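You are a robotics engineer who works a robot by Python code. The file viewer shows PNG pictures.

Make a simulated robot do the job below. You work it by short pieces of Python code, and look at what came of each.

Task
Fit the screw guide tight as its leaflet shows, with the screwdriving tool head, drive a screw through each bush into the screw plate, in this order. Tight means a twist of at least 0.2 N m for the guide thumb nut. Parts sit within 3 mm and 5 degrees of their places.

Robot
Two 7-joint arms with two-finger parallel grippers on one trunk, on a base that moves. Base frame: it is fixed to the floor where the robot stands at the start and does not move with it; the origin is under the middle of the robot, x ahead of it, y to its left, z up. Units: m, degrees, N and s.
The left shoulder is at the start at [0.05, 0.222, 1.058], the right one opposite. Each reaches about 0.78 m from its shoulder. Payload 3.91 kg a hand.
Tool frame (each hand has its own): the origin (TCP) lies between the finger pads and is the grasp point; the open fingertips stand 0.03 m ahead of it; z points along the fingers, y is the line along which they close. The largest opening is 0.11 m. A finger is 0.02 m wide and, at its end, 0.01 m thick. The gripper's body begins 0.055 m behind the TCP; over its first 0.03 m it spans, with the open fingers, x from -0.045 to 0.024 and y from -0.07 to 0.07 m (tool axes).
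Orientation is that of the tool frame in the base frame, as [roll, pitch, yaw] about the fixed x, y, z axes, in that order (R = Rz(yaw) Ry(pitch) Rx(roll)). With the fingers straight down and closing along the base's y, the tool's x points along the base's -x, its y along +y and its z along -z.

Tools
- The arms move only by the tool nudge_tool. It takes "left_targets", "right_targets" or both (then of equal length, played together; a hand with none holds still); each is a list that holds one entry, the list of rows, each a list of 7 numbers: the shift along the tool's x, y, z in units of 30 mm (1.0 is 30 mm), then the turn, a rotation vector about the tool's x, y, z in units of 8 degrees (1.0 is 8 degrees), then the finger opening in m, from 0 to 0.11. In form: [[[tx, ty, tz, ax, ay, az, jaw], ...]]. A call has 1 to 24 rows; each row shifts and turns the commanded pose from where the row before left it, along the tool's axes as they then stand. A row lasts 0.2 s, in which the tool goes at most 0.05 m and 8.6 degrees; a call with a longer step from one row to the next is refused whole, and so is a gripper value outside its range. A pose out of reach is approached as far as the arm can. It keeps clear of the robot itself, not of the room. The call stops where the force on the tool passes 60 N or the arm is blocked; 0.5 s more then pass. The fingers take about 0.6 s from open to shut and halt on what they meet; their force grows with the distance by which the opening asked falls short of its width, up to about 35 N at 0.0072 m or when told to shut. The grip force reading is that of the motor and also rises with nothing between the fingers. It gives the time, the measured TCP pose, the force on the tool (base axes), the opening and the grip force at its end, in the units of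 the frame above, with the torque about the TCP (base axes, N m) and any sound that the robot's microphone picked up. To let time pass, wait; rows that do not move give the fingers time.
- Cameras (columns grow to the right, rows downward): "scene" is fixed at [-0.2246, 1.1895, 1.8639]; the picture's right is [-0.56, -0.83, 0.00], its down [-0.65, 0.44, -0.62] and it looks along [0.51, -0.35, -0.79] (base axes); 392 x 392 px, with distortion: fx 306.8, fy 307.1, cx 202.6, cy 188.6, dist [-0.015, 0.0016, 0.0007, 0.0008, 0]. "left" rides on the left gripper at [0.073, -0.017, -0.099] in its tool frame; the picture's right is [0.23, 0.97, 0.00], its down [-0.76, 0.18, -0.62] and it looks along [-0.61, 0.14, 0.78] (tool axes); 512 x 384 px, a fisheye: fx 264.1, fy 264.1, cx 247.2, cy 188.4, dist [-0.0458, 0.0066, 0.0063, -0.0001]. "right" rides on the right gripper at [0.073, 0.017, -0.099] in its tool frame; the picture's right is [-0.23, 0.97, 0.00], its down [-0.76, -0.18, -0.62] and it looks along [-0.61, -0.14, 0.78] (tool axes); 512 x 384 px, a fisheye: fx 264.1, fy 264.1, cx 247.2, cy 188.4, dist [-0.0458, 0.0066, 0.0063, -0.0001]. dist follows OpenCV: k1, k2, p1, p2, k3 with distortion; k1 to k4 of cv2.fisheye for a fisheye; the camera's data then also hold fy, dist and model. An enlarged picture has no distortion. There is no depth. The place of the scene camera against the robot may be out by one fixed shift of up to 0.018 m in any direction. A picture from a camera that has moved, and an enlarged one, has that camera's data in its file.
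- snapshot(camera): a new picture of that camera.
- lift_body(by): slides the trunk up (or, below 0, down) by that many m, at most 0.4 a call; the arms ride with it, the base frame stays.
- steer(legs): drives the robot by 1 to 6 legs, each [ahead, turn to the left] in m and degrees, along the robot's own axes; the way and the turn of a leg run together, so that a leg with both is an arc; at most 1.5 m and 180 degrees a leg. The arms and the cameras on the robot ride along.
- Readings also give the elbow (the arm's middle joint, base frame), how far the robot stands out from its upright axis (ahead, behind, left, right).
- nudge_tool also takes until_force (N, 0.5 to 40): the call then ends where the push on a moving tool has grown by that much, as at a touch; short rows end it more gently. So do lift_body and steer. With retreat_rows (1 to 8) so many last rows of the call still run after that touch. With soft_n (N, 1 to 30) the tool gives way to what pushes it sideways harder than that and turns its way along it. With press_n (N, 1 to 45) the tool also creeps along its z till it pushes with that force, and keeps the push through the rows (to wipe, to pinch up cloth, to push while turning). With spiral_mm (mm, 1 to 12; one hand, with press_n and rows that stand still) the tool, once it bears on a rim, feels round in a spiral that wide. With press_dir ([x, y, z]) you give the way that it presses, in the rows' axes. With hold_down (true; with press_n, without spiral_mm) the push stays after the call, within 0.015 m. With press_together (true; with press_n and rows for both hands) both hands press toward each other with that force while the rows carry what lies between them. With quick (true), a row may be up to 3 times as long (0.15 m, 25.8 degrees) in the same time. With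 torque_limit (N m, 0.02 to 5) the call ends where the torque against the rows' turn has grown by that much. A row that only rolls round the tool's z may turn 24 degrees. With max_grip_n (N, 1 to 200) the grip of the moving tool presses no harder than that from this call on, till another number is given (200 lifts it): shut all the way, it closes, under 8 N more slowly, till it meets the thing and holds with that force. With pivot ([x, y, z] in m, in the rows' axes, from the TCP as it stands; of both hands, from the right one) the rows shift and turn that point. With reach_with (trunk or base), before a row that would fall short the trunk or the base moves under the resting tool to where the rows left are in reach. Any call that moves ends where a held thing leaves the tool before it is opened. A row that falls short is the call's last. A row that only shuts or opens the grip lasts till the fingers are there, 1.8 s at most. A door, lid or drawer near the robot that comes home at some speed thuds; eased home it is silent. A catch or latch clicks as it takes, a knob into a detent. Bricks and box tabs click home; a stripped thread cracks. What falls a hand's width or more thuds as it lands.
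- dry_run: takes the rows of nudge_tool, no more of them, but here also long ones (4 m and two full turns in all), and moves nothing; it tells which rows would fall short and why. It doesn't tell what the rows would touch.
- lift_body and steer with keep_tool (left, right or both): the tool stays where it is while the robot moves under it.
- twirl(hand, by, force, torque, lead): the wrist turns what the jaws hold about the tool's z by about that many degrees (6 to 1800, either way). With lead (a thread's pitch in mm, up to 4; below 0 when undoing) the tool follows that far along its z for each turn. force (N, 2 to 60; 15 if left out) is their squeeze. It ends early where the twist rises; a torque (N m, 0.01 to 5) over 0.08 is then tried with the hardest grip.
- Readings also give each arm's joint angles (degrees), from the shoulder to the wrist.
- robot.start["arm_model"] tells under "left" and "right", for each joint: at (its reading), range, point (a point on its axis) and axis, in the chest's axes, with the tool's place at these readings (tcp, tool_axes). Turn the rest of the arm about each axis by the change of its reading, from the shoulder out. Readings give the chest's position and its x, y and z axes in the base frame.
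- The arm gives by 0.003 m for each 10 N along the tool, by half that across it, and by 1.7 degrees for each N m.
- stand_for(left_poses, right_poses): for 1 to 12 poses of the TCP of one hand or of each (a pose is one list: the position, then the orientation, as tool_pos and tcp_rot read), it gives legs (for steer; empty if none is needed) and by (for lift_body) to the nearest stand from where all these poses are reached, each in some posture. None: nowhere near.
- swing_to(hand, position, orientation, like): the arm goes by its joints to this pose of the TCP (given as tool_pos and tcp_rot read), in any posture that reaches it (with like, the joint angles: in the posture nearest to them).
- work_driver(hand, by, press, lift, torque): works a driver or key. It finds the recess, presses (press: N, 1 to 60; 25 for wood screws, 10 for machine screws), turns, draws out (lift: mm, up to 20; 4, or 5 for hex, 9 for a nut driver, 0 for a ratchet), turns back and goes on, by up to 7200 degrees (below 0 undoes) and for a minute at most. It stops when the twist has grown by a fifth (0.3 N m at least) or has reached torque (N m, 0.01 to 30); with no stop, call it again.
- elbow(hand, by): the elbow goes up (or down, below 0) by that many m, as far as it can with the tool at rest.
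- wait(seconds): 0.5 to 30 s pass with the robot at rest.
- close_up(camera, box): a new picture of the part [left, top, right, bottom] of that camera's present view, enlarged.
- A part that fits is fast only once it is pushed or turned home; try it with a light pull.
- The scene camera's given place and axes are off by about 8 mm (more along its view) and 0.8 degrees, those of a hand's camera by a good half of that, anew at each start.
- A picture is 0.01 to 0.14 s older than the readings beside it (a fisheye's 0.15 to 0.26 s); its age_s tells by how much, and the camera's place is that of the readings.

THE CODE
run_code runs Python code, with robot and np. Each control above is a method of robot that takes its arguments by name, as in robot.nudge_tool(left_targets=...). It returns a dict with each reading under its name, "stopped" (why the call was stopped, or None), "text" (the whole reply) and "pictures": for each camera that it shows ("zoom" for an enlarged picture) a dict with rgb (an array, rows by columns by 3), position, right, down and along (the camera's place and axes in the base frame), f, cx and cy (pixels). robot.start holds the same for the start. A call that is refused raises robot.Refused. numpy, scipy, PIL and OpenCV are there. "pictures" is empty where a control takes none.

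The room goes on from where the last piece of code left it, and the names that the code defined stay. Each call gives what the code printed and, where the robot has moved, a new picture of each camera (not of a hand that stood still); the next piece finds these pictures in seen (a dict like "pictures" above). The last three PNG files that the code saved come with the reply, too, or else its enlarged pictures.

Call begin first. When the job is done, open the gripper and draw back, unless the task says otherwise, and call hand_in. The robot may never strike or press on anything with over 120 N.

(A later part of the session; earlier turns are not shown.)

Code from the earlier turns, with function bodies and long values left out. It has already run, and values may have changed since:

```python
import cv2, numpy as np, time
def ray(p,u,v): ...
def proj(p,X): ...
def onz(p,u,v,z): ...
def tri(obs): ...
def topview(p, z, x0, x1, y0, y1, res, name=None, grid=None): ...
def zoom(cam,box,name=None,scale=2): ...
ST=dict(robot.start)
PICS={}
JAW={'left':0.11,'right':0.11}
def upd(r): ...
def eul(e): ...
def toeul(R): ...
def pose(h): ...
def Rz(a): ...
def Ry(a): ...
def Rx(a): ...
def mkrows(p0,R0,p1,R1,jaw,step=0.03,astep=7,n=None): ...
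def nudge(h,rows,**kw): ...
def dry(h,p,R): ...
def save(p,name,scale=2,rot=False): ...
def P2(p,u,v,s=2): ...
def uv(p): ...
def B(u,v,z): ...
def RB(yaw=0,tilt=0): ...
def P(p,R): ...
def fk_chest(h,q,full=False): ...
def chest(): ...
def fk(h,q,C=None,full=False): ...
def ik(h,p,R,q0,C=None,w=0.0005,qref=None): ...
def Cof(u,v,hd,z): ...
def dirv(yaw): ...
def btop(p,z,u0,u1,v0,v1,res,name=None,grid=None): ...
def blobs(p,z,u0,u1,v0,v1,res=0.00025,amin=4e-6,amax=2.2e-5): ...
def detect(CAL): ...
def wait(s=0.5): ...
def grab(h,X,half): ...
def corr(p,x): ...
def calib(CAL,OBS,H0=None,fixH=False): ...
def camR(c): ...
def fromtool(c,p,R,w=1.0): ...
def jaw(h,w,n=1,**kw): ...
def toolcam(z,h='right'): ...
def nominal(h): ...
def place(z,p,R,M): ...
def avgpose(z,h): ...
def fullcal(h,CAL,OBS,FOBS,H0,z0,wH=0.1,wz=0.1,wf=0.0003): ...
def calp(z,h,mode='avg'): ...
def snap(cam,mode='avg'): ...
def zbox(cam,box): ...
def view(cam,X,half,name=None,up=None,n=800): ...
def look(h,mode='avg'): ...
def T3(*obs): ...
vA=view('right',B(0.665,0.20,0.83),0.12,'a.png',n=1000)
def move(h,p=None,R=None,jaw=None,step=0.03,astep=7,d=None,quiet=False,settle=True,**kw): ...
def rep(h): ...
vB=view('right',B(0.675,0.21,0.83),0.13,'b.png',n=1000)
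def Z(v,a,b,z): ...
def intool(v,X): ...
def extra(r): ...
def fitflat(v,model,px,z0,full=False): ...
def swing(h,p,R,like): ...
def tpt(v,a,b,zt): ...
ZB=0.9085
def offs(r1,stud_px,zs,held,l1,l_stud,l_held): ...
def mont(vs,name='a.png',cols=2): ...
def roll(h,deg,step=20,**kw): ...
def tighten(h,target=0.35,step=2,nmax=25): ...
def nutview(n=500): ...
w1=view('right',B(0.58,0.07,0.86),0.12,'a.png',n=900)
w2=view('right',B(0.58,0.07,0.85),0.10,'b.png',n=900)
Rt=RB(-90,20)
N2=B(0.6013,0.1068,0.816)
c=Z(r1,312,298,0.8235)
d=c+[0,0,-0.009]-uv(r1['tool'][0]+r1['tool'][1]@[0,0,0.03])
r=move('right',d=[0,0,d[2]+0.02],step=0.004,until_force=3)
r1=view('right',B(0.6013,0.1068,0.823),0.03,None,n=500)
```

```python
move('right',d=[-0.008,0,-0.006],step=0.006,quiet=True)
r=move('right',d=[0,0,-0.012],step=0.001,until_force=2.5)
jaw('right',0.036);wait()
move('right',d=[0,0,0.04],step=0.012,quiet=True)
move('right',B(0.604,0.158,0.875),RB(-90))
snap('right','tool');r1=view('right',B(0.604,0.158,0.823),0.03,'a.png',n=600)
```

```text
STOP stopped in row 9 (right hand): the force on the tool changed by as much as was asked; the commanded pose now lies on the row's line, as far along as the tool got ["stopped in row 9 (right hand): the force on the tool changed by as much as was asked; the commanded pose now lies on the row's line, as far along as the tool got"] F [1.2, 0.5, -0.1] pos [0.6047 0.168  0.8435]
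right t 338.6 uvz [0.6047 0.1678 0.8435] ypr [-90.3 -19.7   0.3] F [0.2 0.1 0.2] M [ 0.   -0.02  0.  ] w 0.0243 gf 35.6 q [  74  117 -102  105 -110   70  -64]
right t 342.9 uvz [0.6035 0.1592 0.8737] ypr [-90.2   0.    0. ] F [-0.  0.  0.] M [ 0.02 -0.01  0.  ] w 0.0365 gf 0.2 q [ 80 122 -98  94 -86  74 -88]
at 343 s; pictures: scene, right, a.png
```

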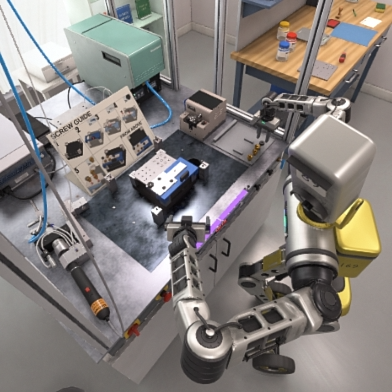

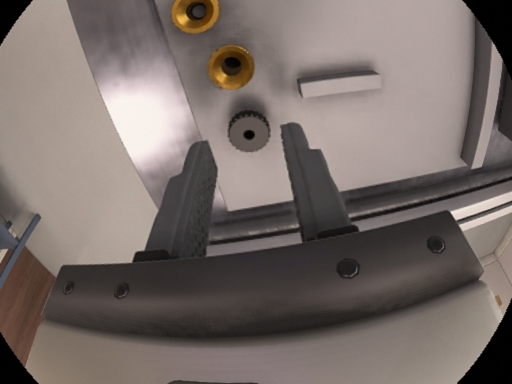

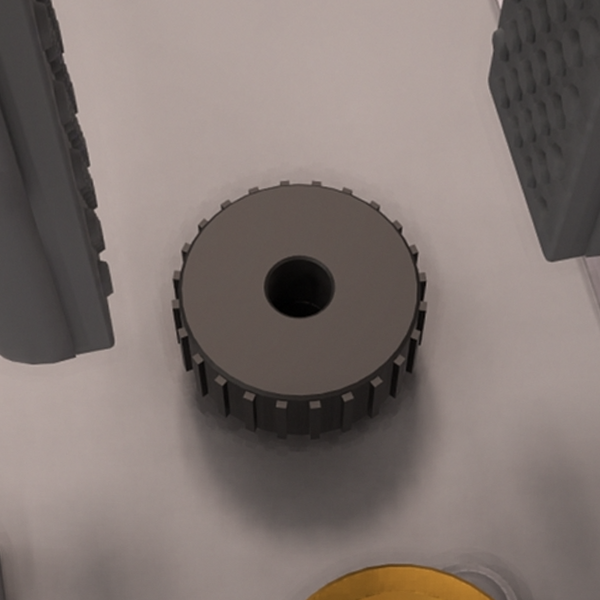

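```python
c=Z(r1,299,286,0.8222);print(c)
d=c+[0,0,0.0215]-uv(r1['tool'][0]);print(d)
move('right',d=[d[0],d[1],-0.012],step=0.006,quiet=True)
r=move('right',d=[0,0,d[2]+0.012],step=0.004,until_force=3)
na=nutview()
jaw('right',0.028);jaw('right',0.012);wait();rep('right')
move('right',d=[0,0,0.04],step=0.01,quiet=True)
nb=nutview()
move('right',B(0.63,0.25,0.98),RB(-90),quiet=True)
move('right',B(0.72,0.50,1.0),RB(-90),quiet=True)
move('right',B(0.7592,0.6085,0.99),RB(-90),quiet=True)
move('right',B(0.7592,0.6085,0.966),RB(-90),step=0.008,until_force=4)
snap('right','tool');r1=view('right',B(0.7592,0.6085,0.915),0.03,None,n=500)
snap('left');l1=view('left',B(0.7592,0.6085,0.925),0.025,None,n=500)
mont([na,nb,r1,l1])
```

```text
[0.6036 0.1561 0.8222]
[ 0.0001 -0.0031 -0.03  ]
right t 346.2 uvz [0.6026 0.1552 0.8465] ypr [-90.2   0.    0. ] F [-0.2 -0.3 -0.2] M [-0.01 -0.04  0.  ] w 0.0365 gf 0.1 q [  80  120 -103   92  -86   68  -89]
right t 347.6 uvz [0.6022 0.1535 0.8461] ypr [-90.2  -0.1   0. ] F [-0.1 -0.2  2.4] M [-0.02 -0.02 -0.03] w 0.0244 gf 34.7 q [  80  120 -103   92  -86   68  -89]
right t 357.6 uvz [0.7589 0.6086 0.9647] ypr [-90.1   0.2   0. ] F [-0.1 -0.5 -0. ] M [0.   0.   0.03] w 0.0244 gf 35.5 q [ 79  51 -66  82 -99 103 -31]
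at 358 s; pictures: scene, right, a.png
```

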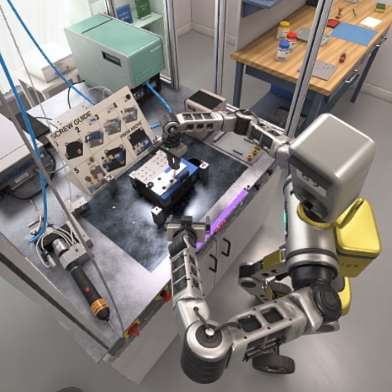

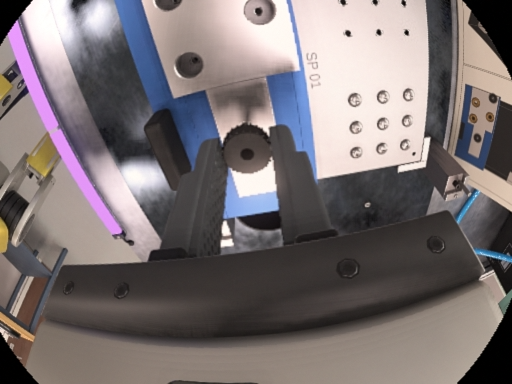

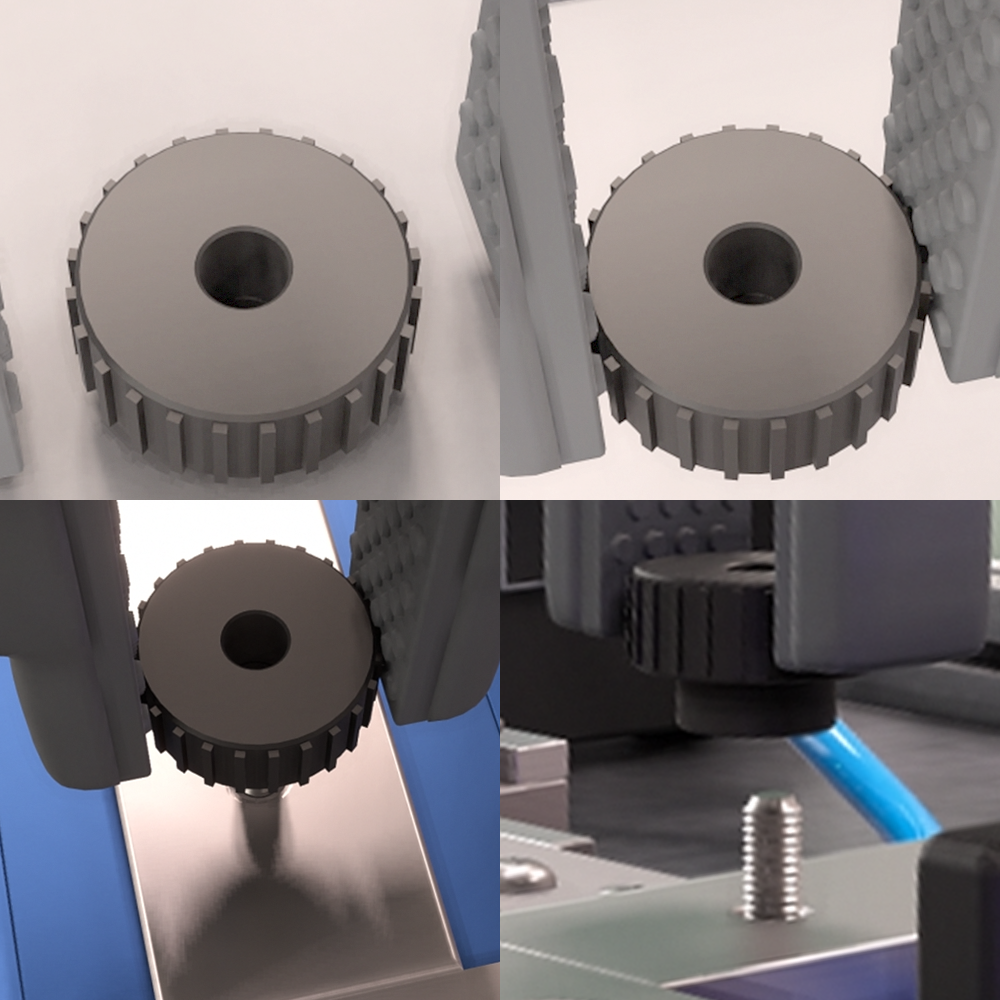

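```python
NUT=tpt(nb,253,265,0.0232);print(NUT)
d=offs(r1,(260,279),ZB,NUT+[0,0,0.016],l1,272,255)
move('right',d=[d[0],d[1],-0.003],step=0.005)
snap('right','tool');r1=view('right',B(0.7592,0.6085,0.915),0.03,None,n=500)
snap('left');l1=view('left',B(0.7592,0.6085,0.925),0.025,None,n=500)
mont([r1,l1])
```

```text
[ 0.0006 -0.0001  0.0232]
right cam only [-0.0006  0.0003] both [-0.001  -0.0014]
right t 358.6 uvz [0.7598 0.6069 0.9628] ypr [-90.1   0.2   0. ] F [ 0.2 -0.1  0. ] M [ 0.03 -0.02 -0.02] w 0.0244 gf 34.7 q [ 78  52 -67  83 -99 103 -31]
at 359 s; pictures: scene, right, a.png
```

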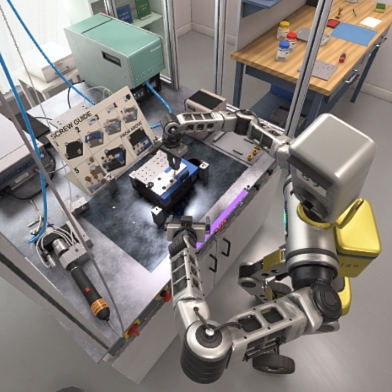

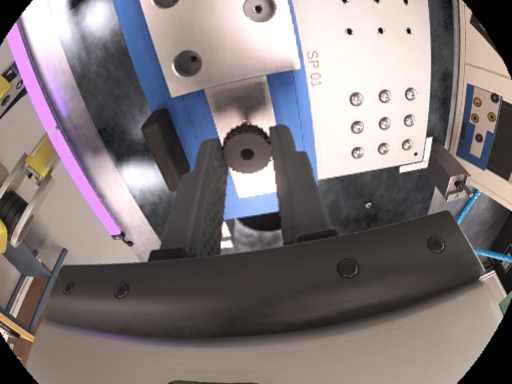

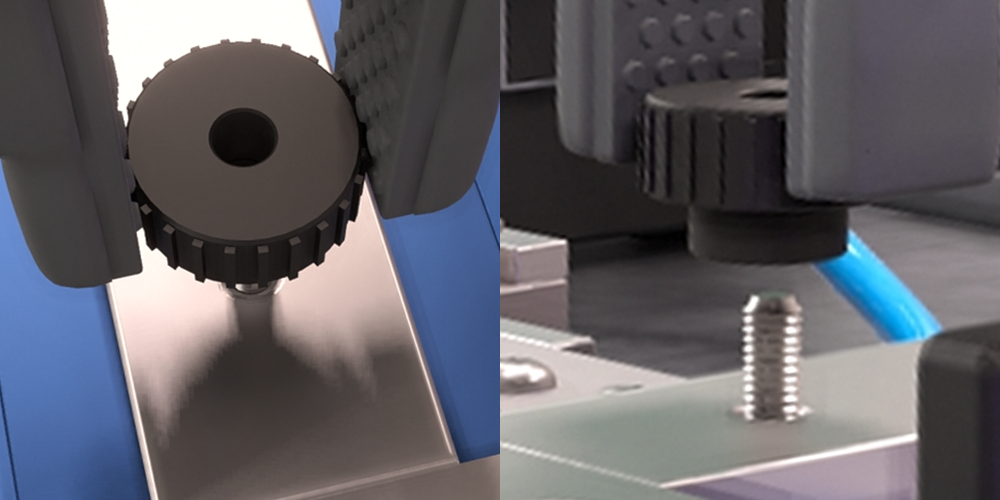

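```python
d=offs(r1,(251,277),ZB,NUT+[0,0,0.016],l1,272,267.5)
move('right',d=[d[0],d[1],0],quiet=True)
r=move('right',d=[0,0,-0.014],step=0.001,until_force=4)
snap('left');l1=view('left',B(0.7592,0.6085,0.925),0.025,'a.png',n=500)
```

```text
right cam only [-0.0005  0.0015] both [-0.0008  0.0001]
right t 363.3 uvz [0.7581 0.6063 0.9509] ypr [-90.1   0.1  -0.1] F [ 0.4  0.4 -0.3] M [ 0.01  0.02 -0.03] w 0.0244 gf 34.7 q [  77   52  -67   83 -100  101  -31]
at 363 s; pictures: scene, right, a.png
```

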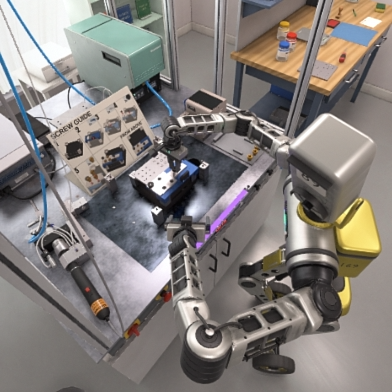

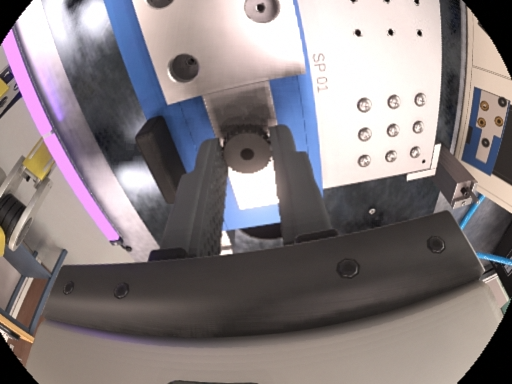

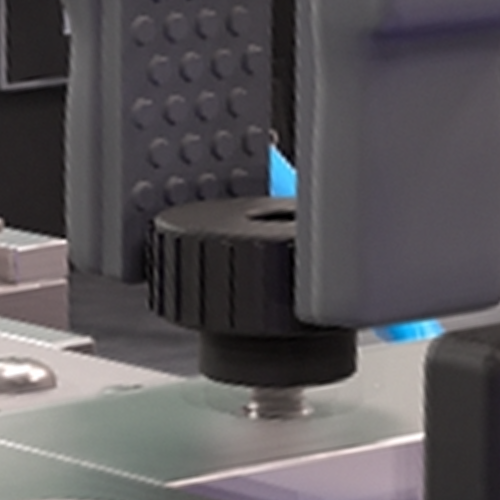

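```python
r=move('right',d=[0,0,-0.004],step=0.001,until_force=3)
r=nudge('right',[[0,0,0,0,0,15/8,JAW['right']]]*12,press_n=4,torque_limit=0.25);print(r['stopped'],extra(r));wait();rep('right')
jaw('right',0.034);wait()
move('right',d=[0,0,-0.002])
na=nutview();snap('left');la=view('left',B(0.7592,0.6085,0.925),0.025,None,n=500)
roll('right',-180);wait();rep('right')
nb=nutview();snap('left');lb=view('left',B(0.7592,0.6085,0.925),0.025,None,n=500)
mont([na,nb,la,lb])
```

```text
STOP stopped in row 4 (right hand): the force on the tool changed by as much as was asked; the commanded pose now lies on the row's line, as far along as the tool got ["stopped in row 4 (right hand): the force on the tool changed by as much as was asked; the commanded pose now lies on the row's line, as far along as the tool got"] F [1.1, 1.1, -0.4] pos [0.7581 0.6064 0.9509]
right t 365.1 uvz [0.7581 0.6064 0.9509] ypr [-90.1   0.3  -0.2] F [0.4 0.2 0.1] M [-0.05  0.12  0.  ] w 0.0244 gf 35.3 q [  77   52  -67   83 -100  101  -31]
None []
right t 368.5 uvz [0.758 0.608 0.95 ] ypr [89.4 -0.7 -0.2] F [1.  2.2 3.1] M [0.   0.   0.01] w 0.0243 gf 35.2 q [  70   50  -57   83 -105  105  148]
right t 370.9 uvz [0.7586 0.6058 0.9461] ypr [89.8 -0.4  0.2] F [ 0.1 -0.2  0.3] M [ 0.03 -0.02  0.04] w 0.0343 gf 0.0 q [  70   50  -57   83 -105  105  148]
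right t 373.7 uvz [0.7585 0.6077 0.9469] ypr [-90.4   0.4  -0.1] F [0.3 0.4 0. ] M [ 0.01 -0.01 -0.01] w 0.0343 gf 0.0 q [  76   51  -66   83 -100  101  -31]
at 374 s; pictures: scene, right, a.png
```

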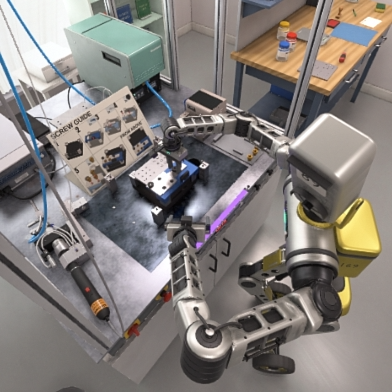

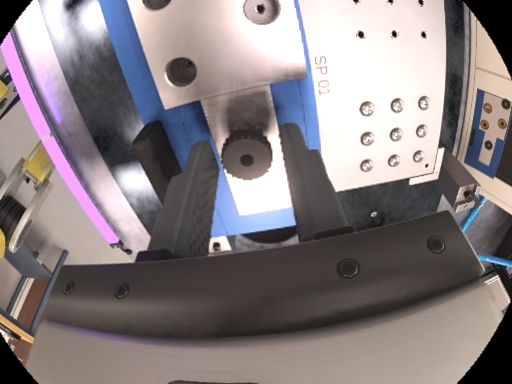

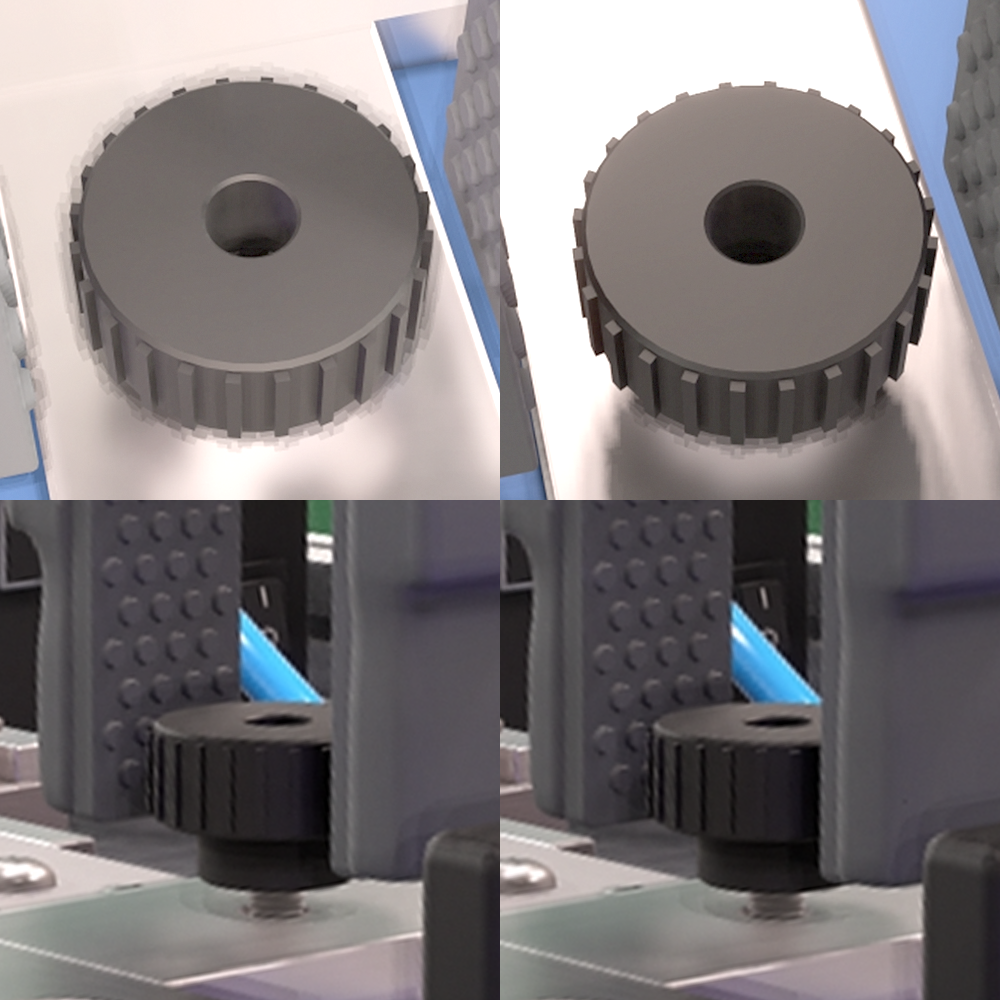

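```python
move('right',d=[0,0,0.0015])
r=upd(robot.twirl(hand='right',by=1800,force=15,torque=0.3,lead=1.0));JAW['right']=r['right_grip_width'];print(r['stopped'],extra(r));rep('right')
na=nutview();snap('left');la=view('left',B(0.7592,0.6085,0.92),0.025,None,n=500);mont([na,la])
```

```text
right t 374.7 uvz [0.7587 0.6056 0.9475] ypr [-90.5   0.4  -0.2] F [ 0.3 -0.   0.2] M [-0.01  0.01  0.  ] w 0.0343 gf 0.0 q [  76   51  -66   83 -100  101  -31]
None ['fingers rolled: 1260.0', 'strokes: 8']
right t 441.9 uvz [0.7595 0.6068 0.9437] ypr [89.1 -0.7 -0.6] F [ 0.2 -0.2  0.3] M [ 0.01 -0.01  0.02] w 0.0389 gf 0.2 q [  67   49  -52   84 -108  107  148]
at 442 s; pictures: scene, right, a.png
```

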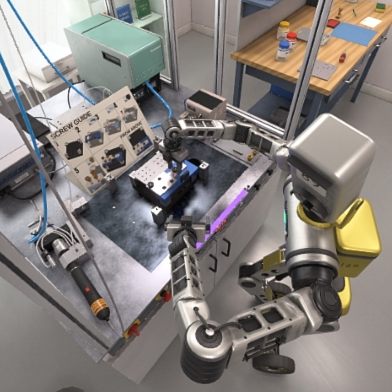

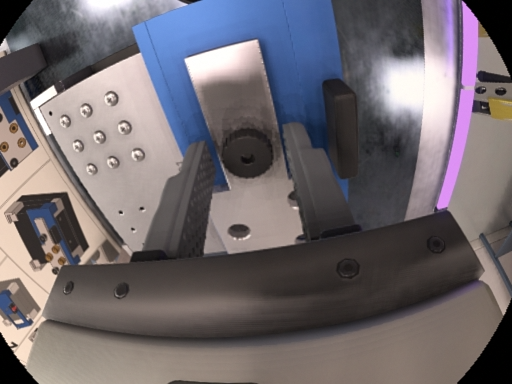

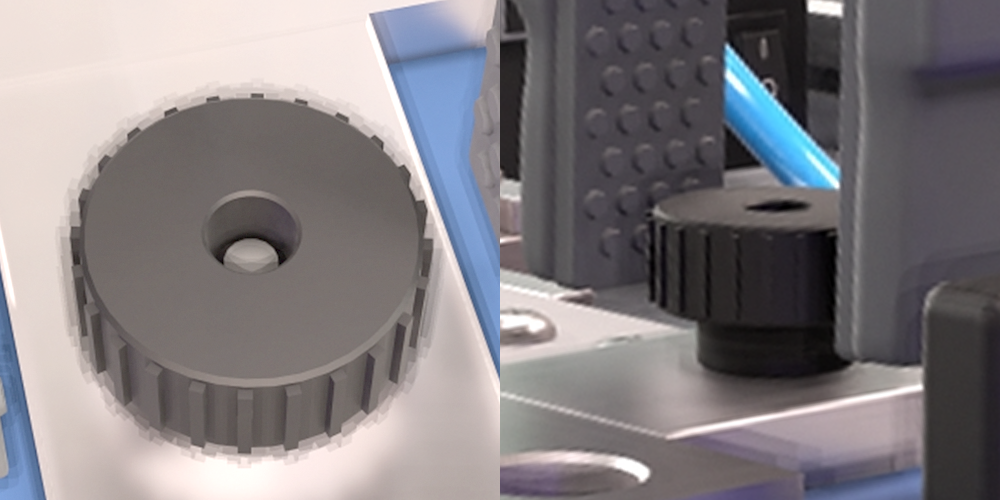

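```python
roll('right',-200);wait()
jaw('right',0.028);jaw('right',0.01);wait();rep('right')
r=roll('right',190,step=8,torque_limit=0.3);print(r['stopped'],r['right_moment']);wait();rep('right')
na=nutview();snap('left');la=view('left',B(0.7592,0.6085,0.92),0.025,None,n=500)
if r['stopped']:
    tighten('right',0.35,2,7)
wait();nb=nutview();lb=view('left',B(0.7592,0.6085,0.92),0.025,None,n=500)
mont([na,nb,la,lb])
```

```text
right t 446.5 uvz [0.7586 0.6067 0.9446] ypr [-70.9   0.7   0.8] F [2.  1.6 0.6] M [ 0.02 -0.05 -0.01] w 0.0247 gf 34.7 q [  75   52  -66   84 -100  100  -50]
stopped in row 8 (right hand): the torque grew by the amount asked; the commanded pose is now the measured one [-0.03, 0.02, -0.17]
right t 450.7 uvz [0.7584 0.6065 0.9444] ypr [-125.8    1.     0. ] F [-0.2 -0.2  0.2] M [-0.04  0.03 -0.1 ] w 0.0247 gf 34.6 q [  73   52  -63   84 -102  102    4]
0 5.4 [-0.01, 0.04, 0.31] [0.5, -0.8, -0.4] 0.0247 []
1 7.5 [0.05, -0.01, 0.24] [0.2, 0.4, -0.3] 0.0247 []
2 9.3 [-0.01, -0.01, 0.31] [-2.8, -0.9, 1.2] 0.0247 []
3 11.3 [0.0, 0.09, 0.29] [-2.8, -0.7, 0.4] 0.0247 []
4 13.5 [-0.01, -0.01, 0.29] [-2.2, 1.0, 0.6] 0.0247 []
5 15.4 [0.01, 0.05, 0.31] [-2.7, -0.7, 0.5] 0.0247 []
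6 17.3 [0.02, 0.0, 0.26] [-2.7, 0.0, 0.0] 0.0247 []
at 455 s; pictures: scene, right, a.png
```

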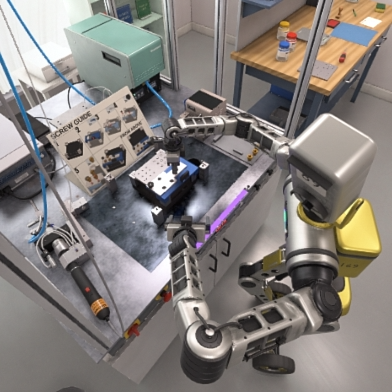

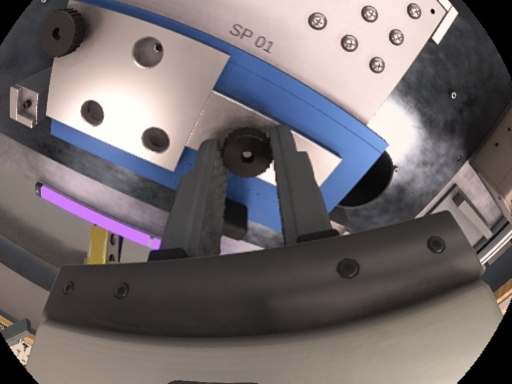

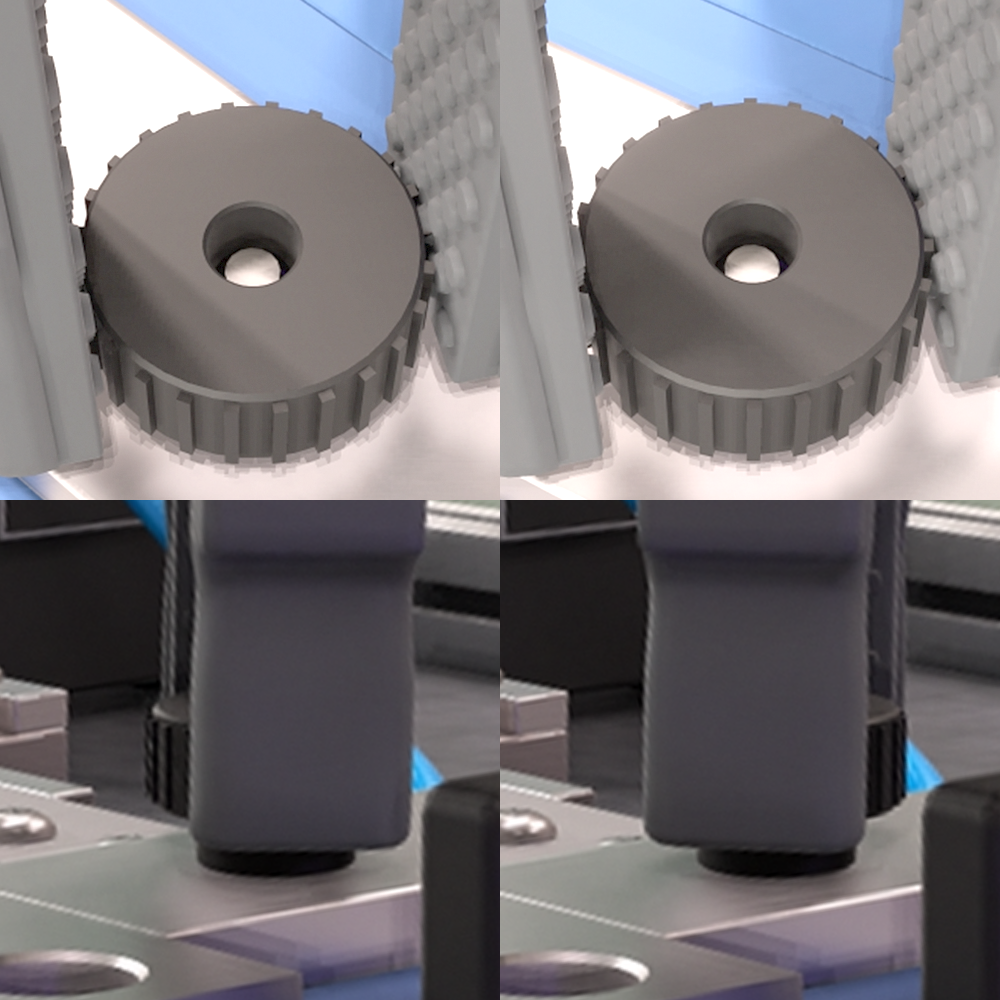

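```python
jaw('right',0.034);wait();roll('right',-60+14);wait();jaw('right',0.01);wait();rep('right')
na=nutview();snap('left');la=view('left',B(0.7592,0.6085,0.92),0.025,None,n=500)
tighten('right',0.37,3,5)
wait();nb=nutview();lb=view('left',B(0.7592,0.6085,0.92),0.025,None,n=500)
mont([na,nb,la,lb])
```

```text
right t 458.4 uvz [0.758  0.6069 0.9449] ypr [-93.4   1.    0.2] F [-1.7  0.5  0.2] M [-0.05 -0.08  0.05] w 0.0245 gf 35.5 q [  74   52  -64   83 -101  101  -28]
0 -25.6 [-0.04, 0.03, 0.34] [-2.4, 0.9, 2.2] 0.0245 []
1 -22.7 [-0.02, 0.0, 0.33] [-1.9, 0.5, 1.9] 0.0245 []
2 -19.7 [-0.07, 0.07, 0.29] [-1.8, 1.3, 1.6] 0.0245 []
3 -16.8 [0.05, 0.0, 0.32] [-2.6, 1.3, 1.7] 0.0245 []
4 -13.8 [0.04, 0.01, 0.34] [-1.2, 2.7, 1.7] 0.0245 []
at 461 s; pictures: scene, right, a.png
```

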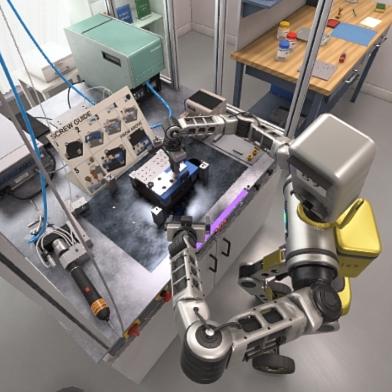

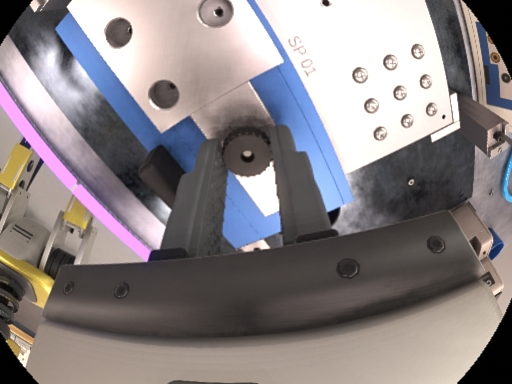

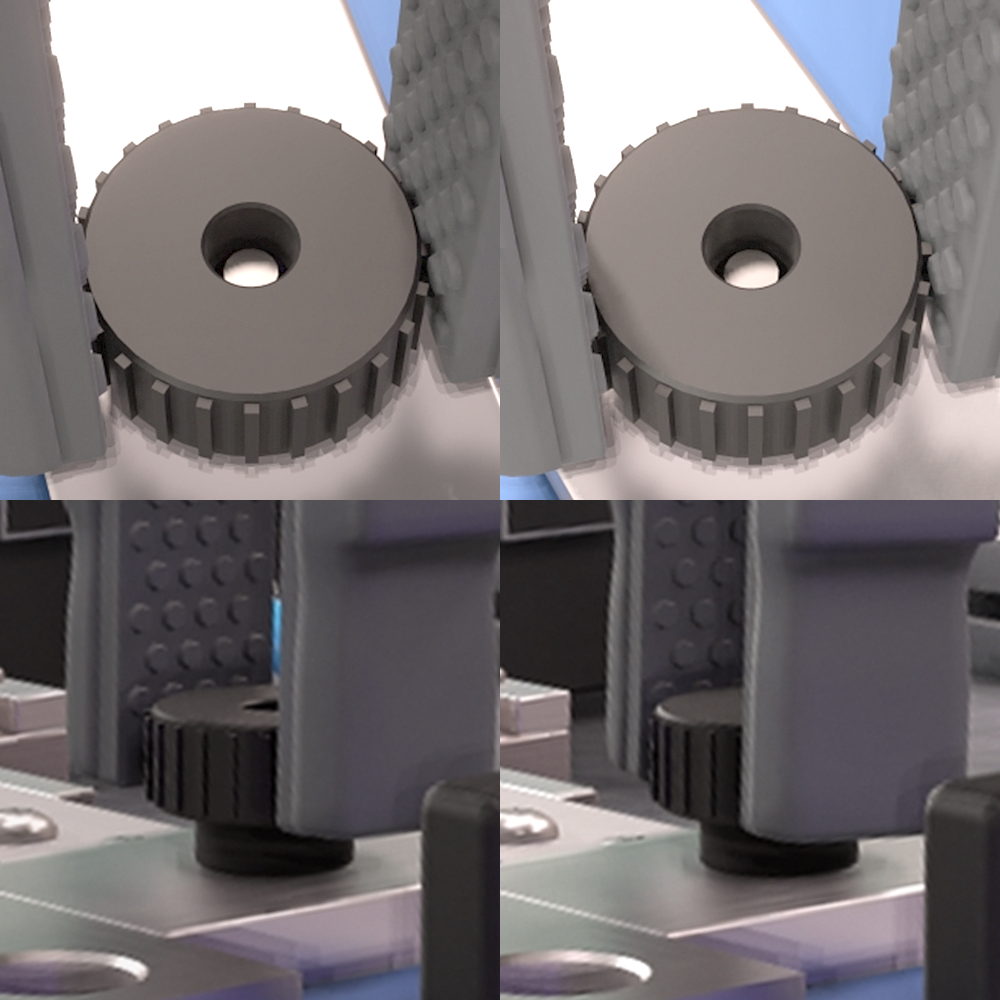

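```python
vs=[]
for i in range(3):
    tighten('right',0.40,3.5,2);wait();vs.append(nutview(400))
vs=[cv2.resize(nb['rgb'],(400,400))]+vs
mont(vs)
```

```text
0 -10.0 [-0.02, 0.02, 0.38] [-1.0, 1.5, 2.0] 0.0246 []
1 -6.8 [-0.02, -0.01, 0.42] [-1.5, 0.6, 2.4] 0.0246 []
0 -3.1 [0.07, -0.01, 0.33] [-0.1, 4.2, 1.6] 0.0246 []
1 0.4 [0.12, 0.0, 0.33] [0.4, 0.9, 2.5] 0.0249 []
0 4.1 [0.03, -0.01, 0.34] [0.1, -0.4, 2.4] 0.0246 []
1 8.1 [0.02, -0.02, 0.28] [1.1, 0.4, 3.0] 0.0246 []
at 466 s; pictures: scene, right, a.png
```

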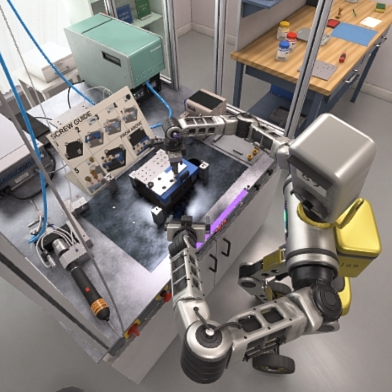

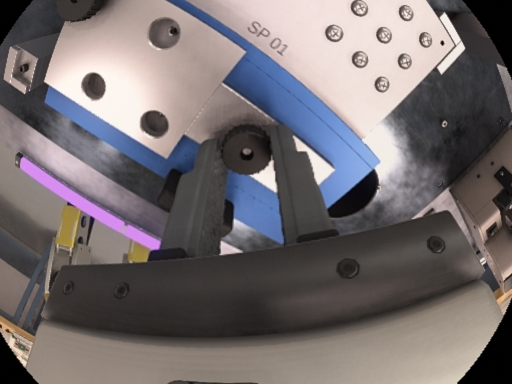

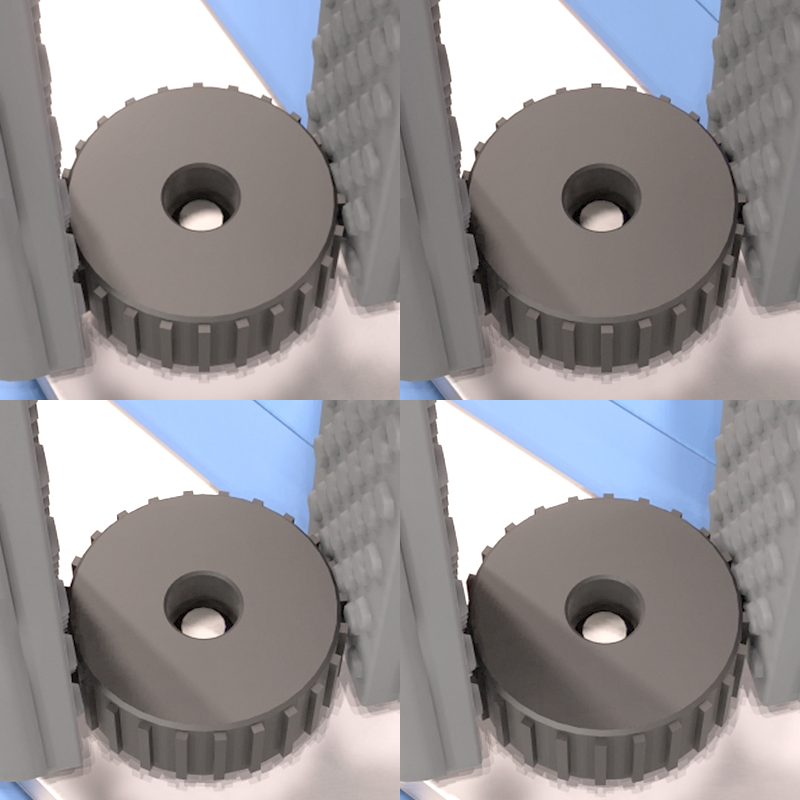

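```python
jaw('right',0.038);wait()
move('right',d=[0,0,0.055],step=0.015,quiet=True)
move('right',B(0.70,0.48,1.0),RB(-90),quiet=True)
move('right',B(0.61,0.30,0.95),RB(-90),quiet=True)
move('right',B(0.5962,0.2767,0.885),RB(-90))
snap('right','tool');r1=view('right',B(0.5962,0.2767,0.832),0.025,'a.png',n=600)
```

```text
miss 0.0049
right t 475.2 uvz [0.596  0.2754 0.8851] ypr [-90.1   0.3  -0.2] F [ 0.2 -0.   0.1] M [-0.01 -0.02  0.02] w 0.038 gf 0.1 q [ 68 120 -88 116 -87  70 -64]
at 475 s; pictures: scene, right, a.png
```

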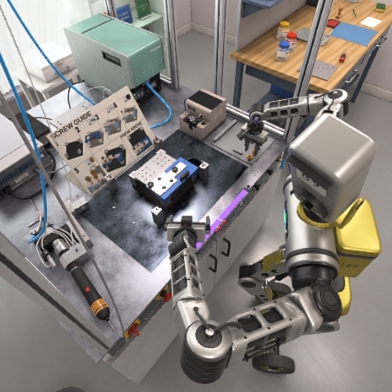

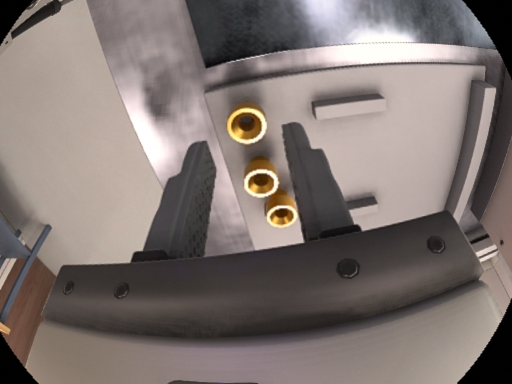

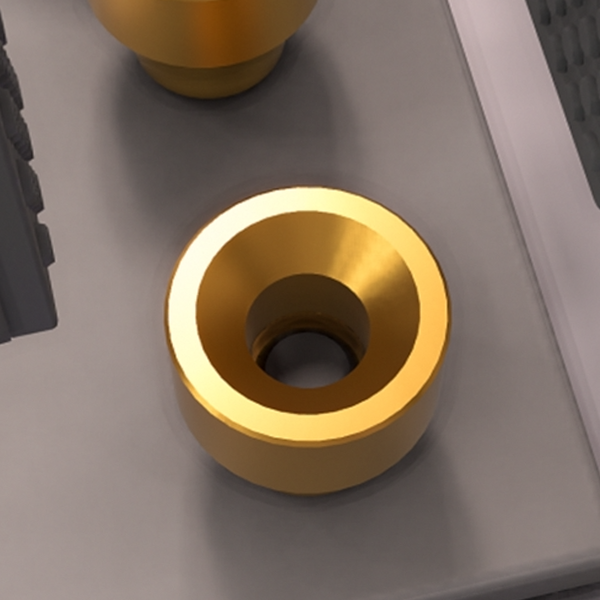

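```python
def pickbush(c):
    d=c+[0,0,0.0215]-uv(PICS['right']['tool'][0]);print(c,d)
    move('right',d=[d[0],d[1],-0.012],step=0.006,quiet=True)
    r=move('right',d=[0,0,d[2]+0.012],step=0.004,until_force=3)
    na=nutview()
    if r['stopped']: return na,na
    jaw('right',0.028);jaw('right',0.012);wait();rep('right')
    move('right',d=[0,0,0.045],step=0.01,quiet=True)
    nb=nutview();return na,nb
def tohole(H):
    move('right',B(0.63,0.32,0.99),RB(-90),quiet=True)
    move('right',B(0.72,0.52,1.01),RB(-90),quiet=True)
    move('right',B(*H,1.005),RB(-90),quiet=True)
    move('right',B(*H,0.972),RB(-90),step=0.008,until_force=4)
def both(H,zr=0.915,zl=0.92):
    snap('right','tool');r1=view('right',B(*H,zr),0.03,None,n=500)
    snap('left');l1=view('left',B(*H,zl),0.03,None,n=500);return r1,l1
HA=(0.7820,0.6768);HB=(0.7362,0.6548);HC=(0.7362,0.6987)
na,nb=pickbush(Z(r1,308,312,0.8315))
tohole(HA);r1,l1=both(HA);mont([na,nb,r1,l1])
```

```text
[0.5957 0.2778 0.8315] [-0.0003  0.0023 -0.0321]
right t 478.7 uvz [0.5964 0.2796 0.853 ] ypr [-90.1   0.3  -0.2] F [0.1 0.3 0.4] M [-0.01  0.01 -0.01] w 0.038 gf 0.0 q [ 70 117 -96 114 -91  65 -62]
right t 480.4 uvz [0.5963 0.2797 0.8528] ypr [-90.1   0.3  -0.2] F [-0.5  0.1  0.2] M [ 0.03  0.   -0.01] w 0.0229 gf 34.5 q [ 70 117 -96 114 -91  65 -63]
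right t 491.0 uvz [0.7809 0.6754 0.9712] ypr [-90.1  -0.1  -0. ] F [-0.3 -0.  -0.2] M [ 0.    0.04 -0.03] w 0.0229 gf 35.1 q [ 85  38 -73  66 -99 101 -32]
at 491 s; pictures: scene, right, a.png
```

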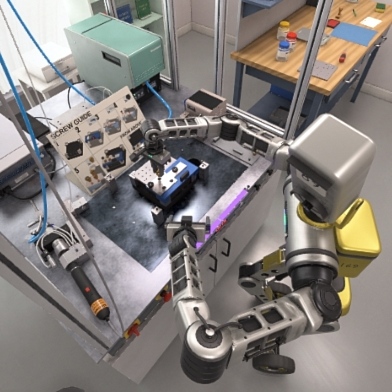

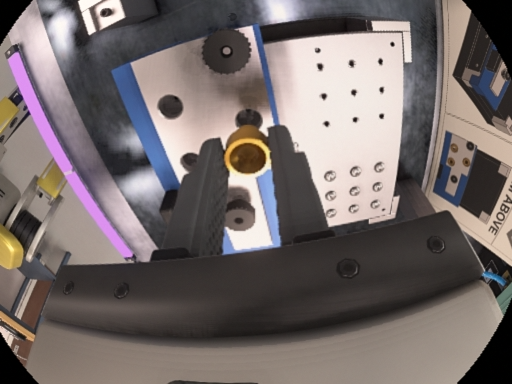

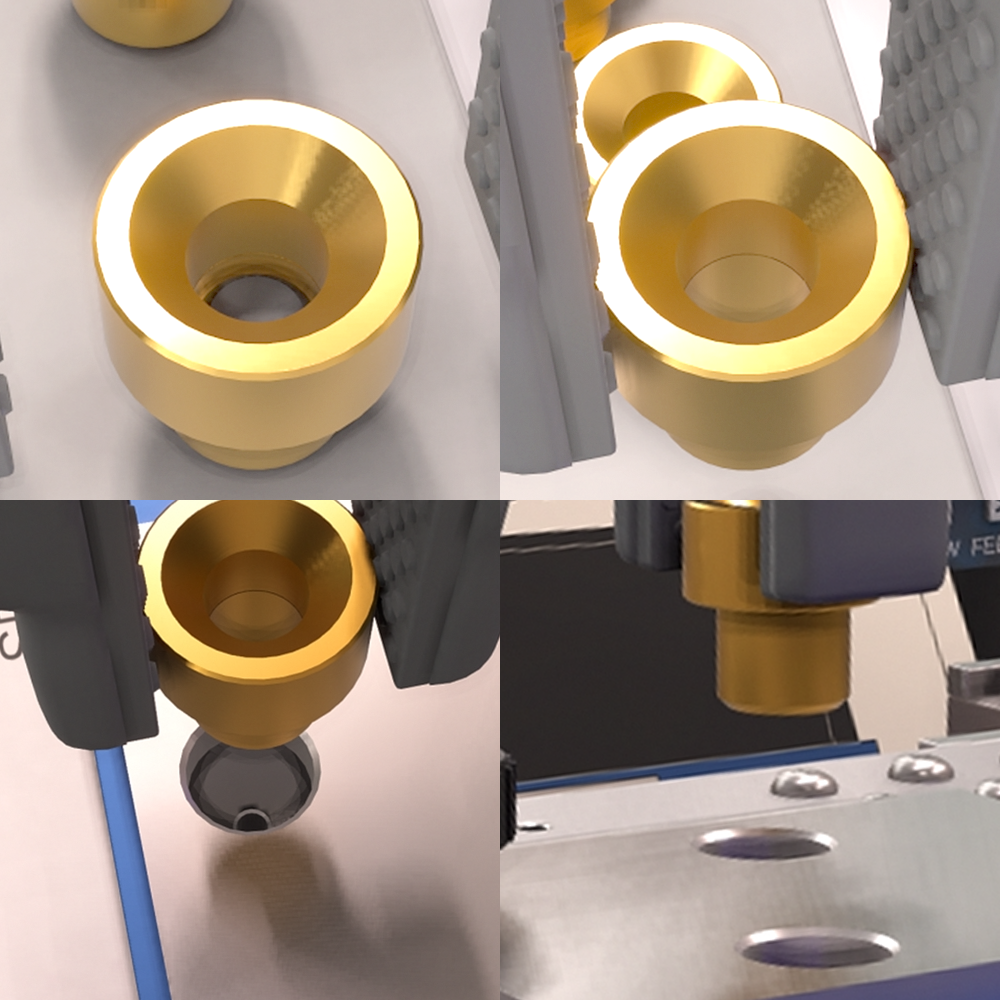

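```python
HELD=tpt(nb,249,234,0.0222);print(HELD)
d=offs(r1,(250,272),ZB,HELD+[0,0,0.024],l1,265,284)
move('right',d=[d[0],d[1],-0.0135],step=0.005,until_force=4)
r1,l1=both(HA,0.912,0.915);mont([r1,l1])
```

```text
[-0.0014 -0.0003  0.0222]
right cam only [0.0013 0.003 ] both [0.0011 0.002 ]
right t 492.6 uvz [0.7828 0.6785 0.9567] ypr [-90.1  -0.1   0.1] F [ 0.1 -0.2 -0.7] M [-0.02 -0.03  0.01] w 0.0229 gf 35.0 q [  84   37  -74   66 -100  100  -33]
at 493 s; pictures: scene, right, a.png
```

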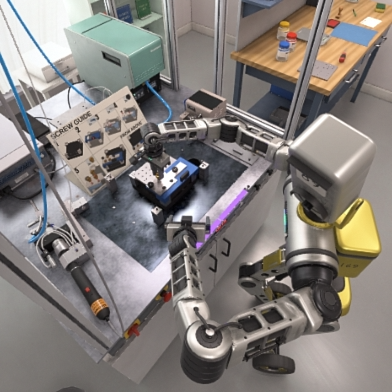

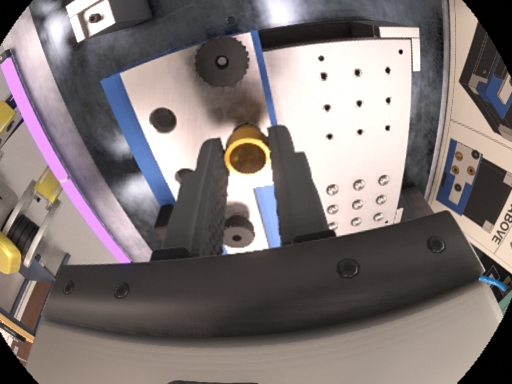

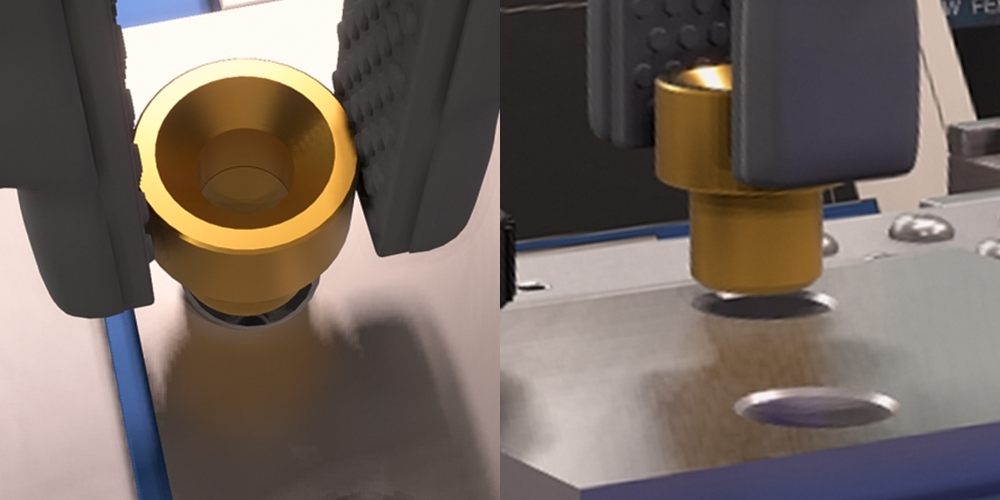

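```python
d=offs(r1,(251,271),ZB,HELD+[0,0,0.024],l1,264.5,256)
move('right',d=[d[0],d[1],0],quiet=True)
r=move('right',d=[0,0,-0.019],step=0.001,until_force=5)
r1,l1=both(HA,0.912,0.915);mont([r1,l1])
```

```text
right cam only [-0.0005  0.001 ] both [-0.0009 -0.0007]
right t 498.2 uvz [0.7816 0.6765 0.9413] ypr [-90.1   0.    0.1] F [0.2 0.8 4.3] M [0.06 0.03 0.03] w 0.0229 gf 35.4 q [  82   38  -74   66 -100   98  -33]
at 498 s; pictures: scene, right, a.png
```

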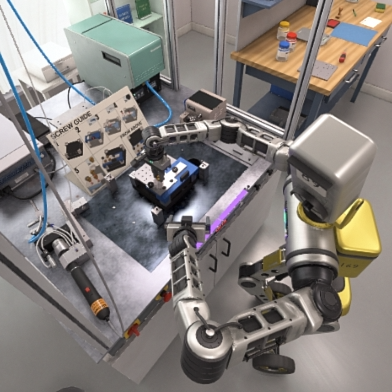

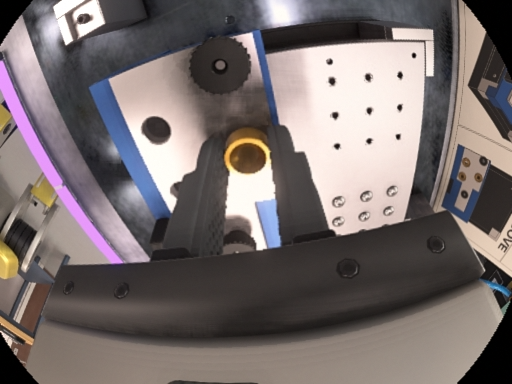

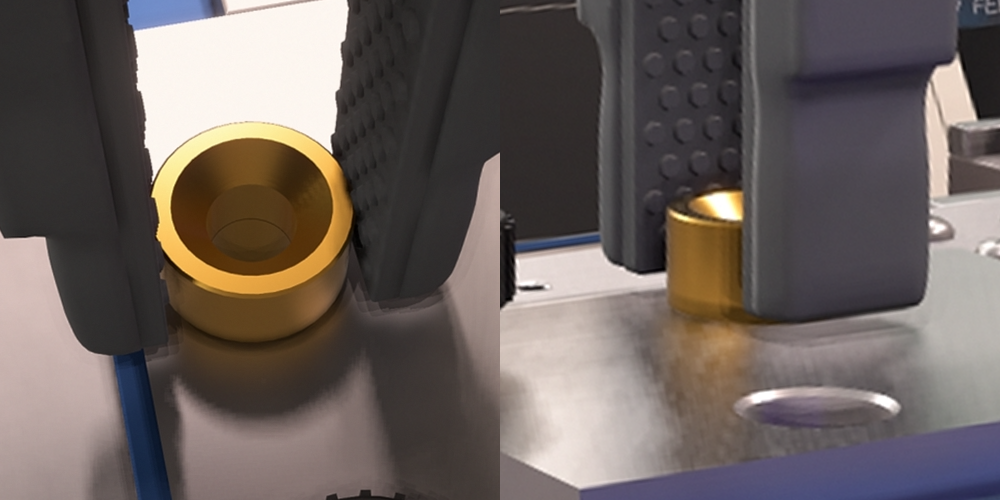

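```python
def finishbush():
    r=nudge('right',[[0,0,0,0,0,0,JAW['right']]]*6,press_n=10);print(extra(r));rep('right')
    jaw('right',0.034);wait()
    move('right',d=[0,0,0.06],step=0.012,quiet=True)
def gobush(c):
    move('right',B(0.70,0.48,1.0),RB(-90),quiet=True,jaw=0.038)
    move('right',B(0.61,0.30,0.95),RB(-90),quiet=True)
    move('right',B(*c,0.885),RB(-90))
    snap('right','tool');return view('right',B(*c,0.832),0.025,'a.png',n=600)
finishbush();r1=gobush((0.5964,0.2339))
```

```text
[]
right t 499.6 uvz [0.7816 0.6764 0.9411] ypr [-90.1   0.1   0.1] F [0.3 0.1 8.7] M [0.05 0.03 0.  ] w 0.0229 gf 34.7 q [  82   38  -74   66 -100   98  -33]
right t 509.7 uvz [0.5962 0.234  0.8863] ypr [-90.   -0.4   0.2] F [ 0.3 -0.4 -0.2] M [-0.01  0.   -0.03] w 0.0378 gf 0.0 q [ 75 122 -92 110 -88  73 -72]
at 510 s; pictures: scene, right, a.png
```

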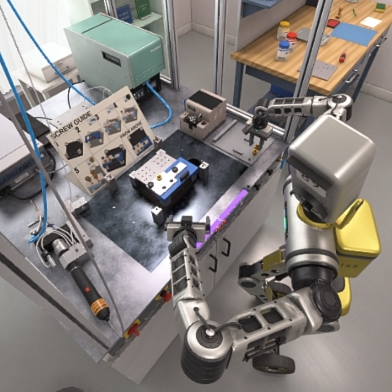

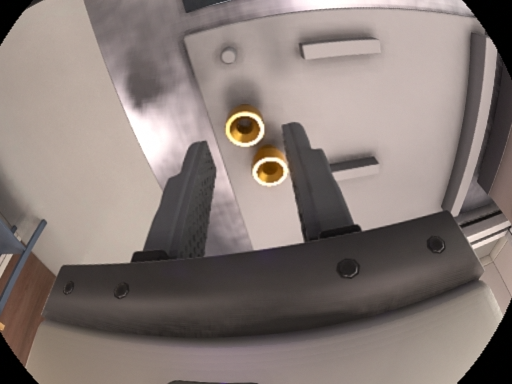

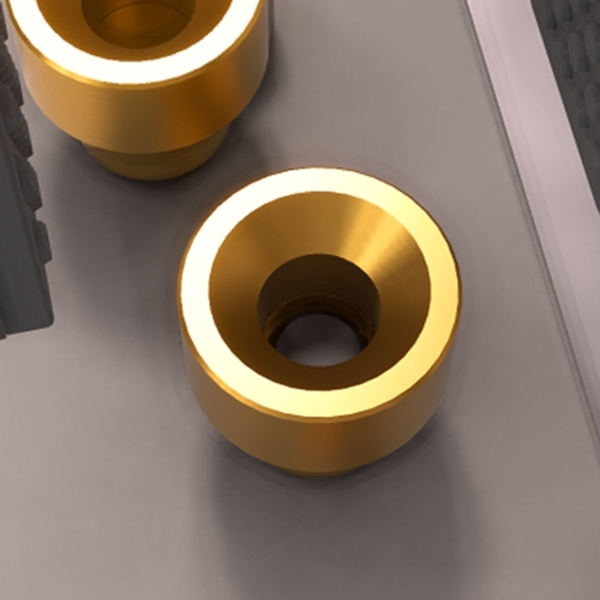

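```python
na,nb=pickbush(Z(r1,320,290,0.8310))
tohole(HB);r1,l1=both(HB);mont([na,nb,r1,l1])
```

```text
[0.5944 0.2329 0.831 ] [-0.0018 -0.0011 -0.0338]
right t 513.1 uvz [0.595  0.2326 0.8526] ypr [-90.   -0.4   0.2] F [-0.1 -0.2 -0.1] M [ 0.03 -0.02  0.  ] w 0.0378 gf 0.0 q [ 74 120 -98 109 -90  66 -72]
right t 514.7 uvz [0.5951 0.2326 0.8527] ypr [-90.   -0.4   0.2] F [0.1 0.3 0.4] M [ 0.01 -0.03  0.04] w 0.0225 gf 35.0 q [ 74 120 -98 109 -90  66 -72]
  miss 0.0049
right t 525.4 uvz [0.7355 0.6562 0.9712] ypr [-90.1   0.1  -0.1] F [-0.  -0.1 -0.6] M [-0.04  0.04 -0.04] w 0.0225 gf 35.0 q [ 82  46 -72  84 -97 101 -23]
at 525 s; pictures: scene, right, a.png
```

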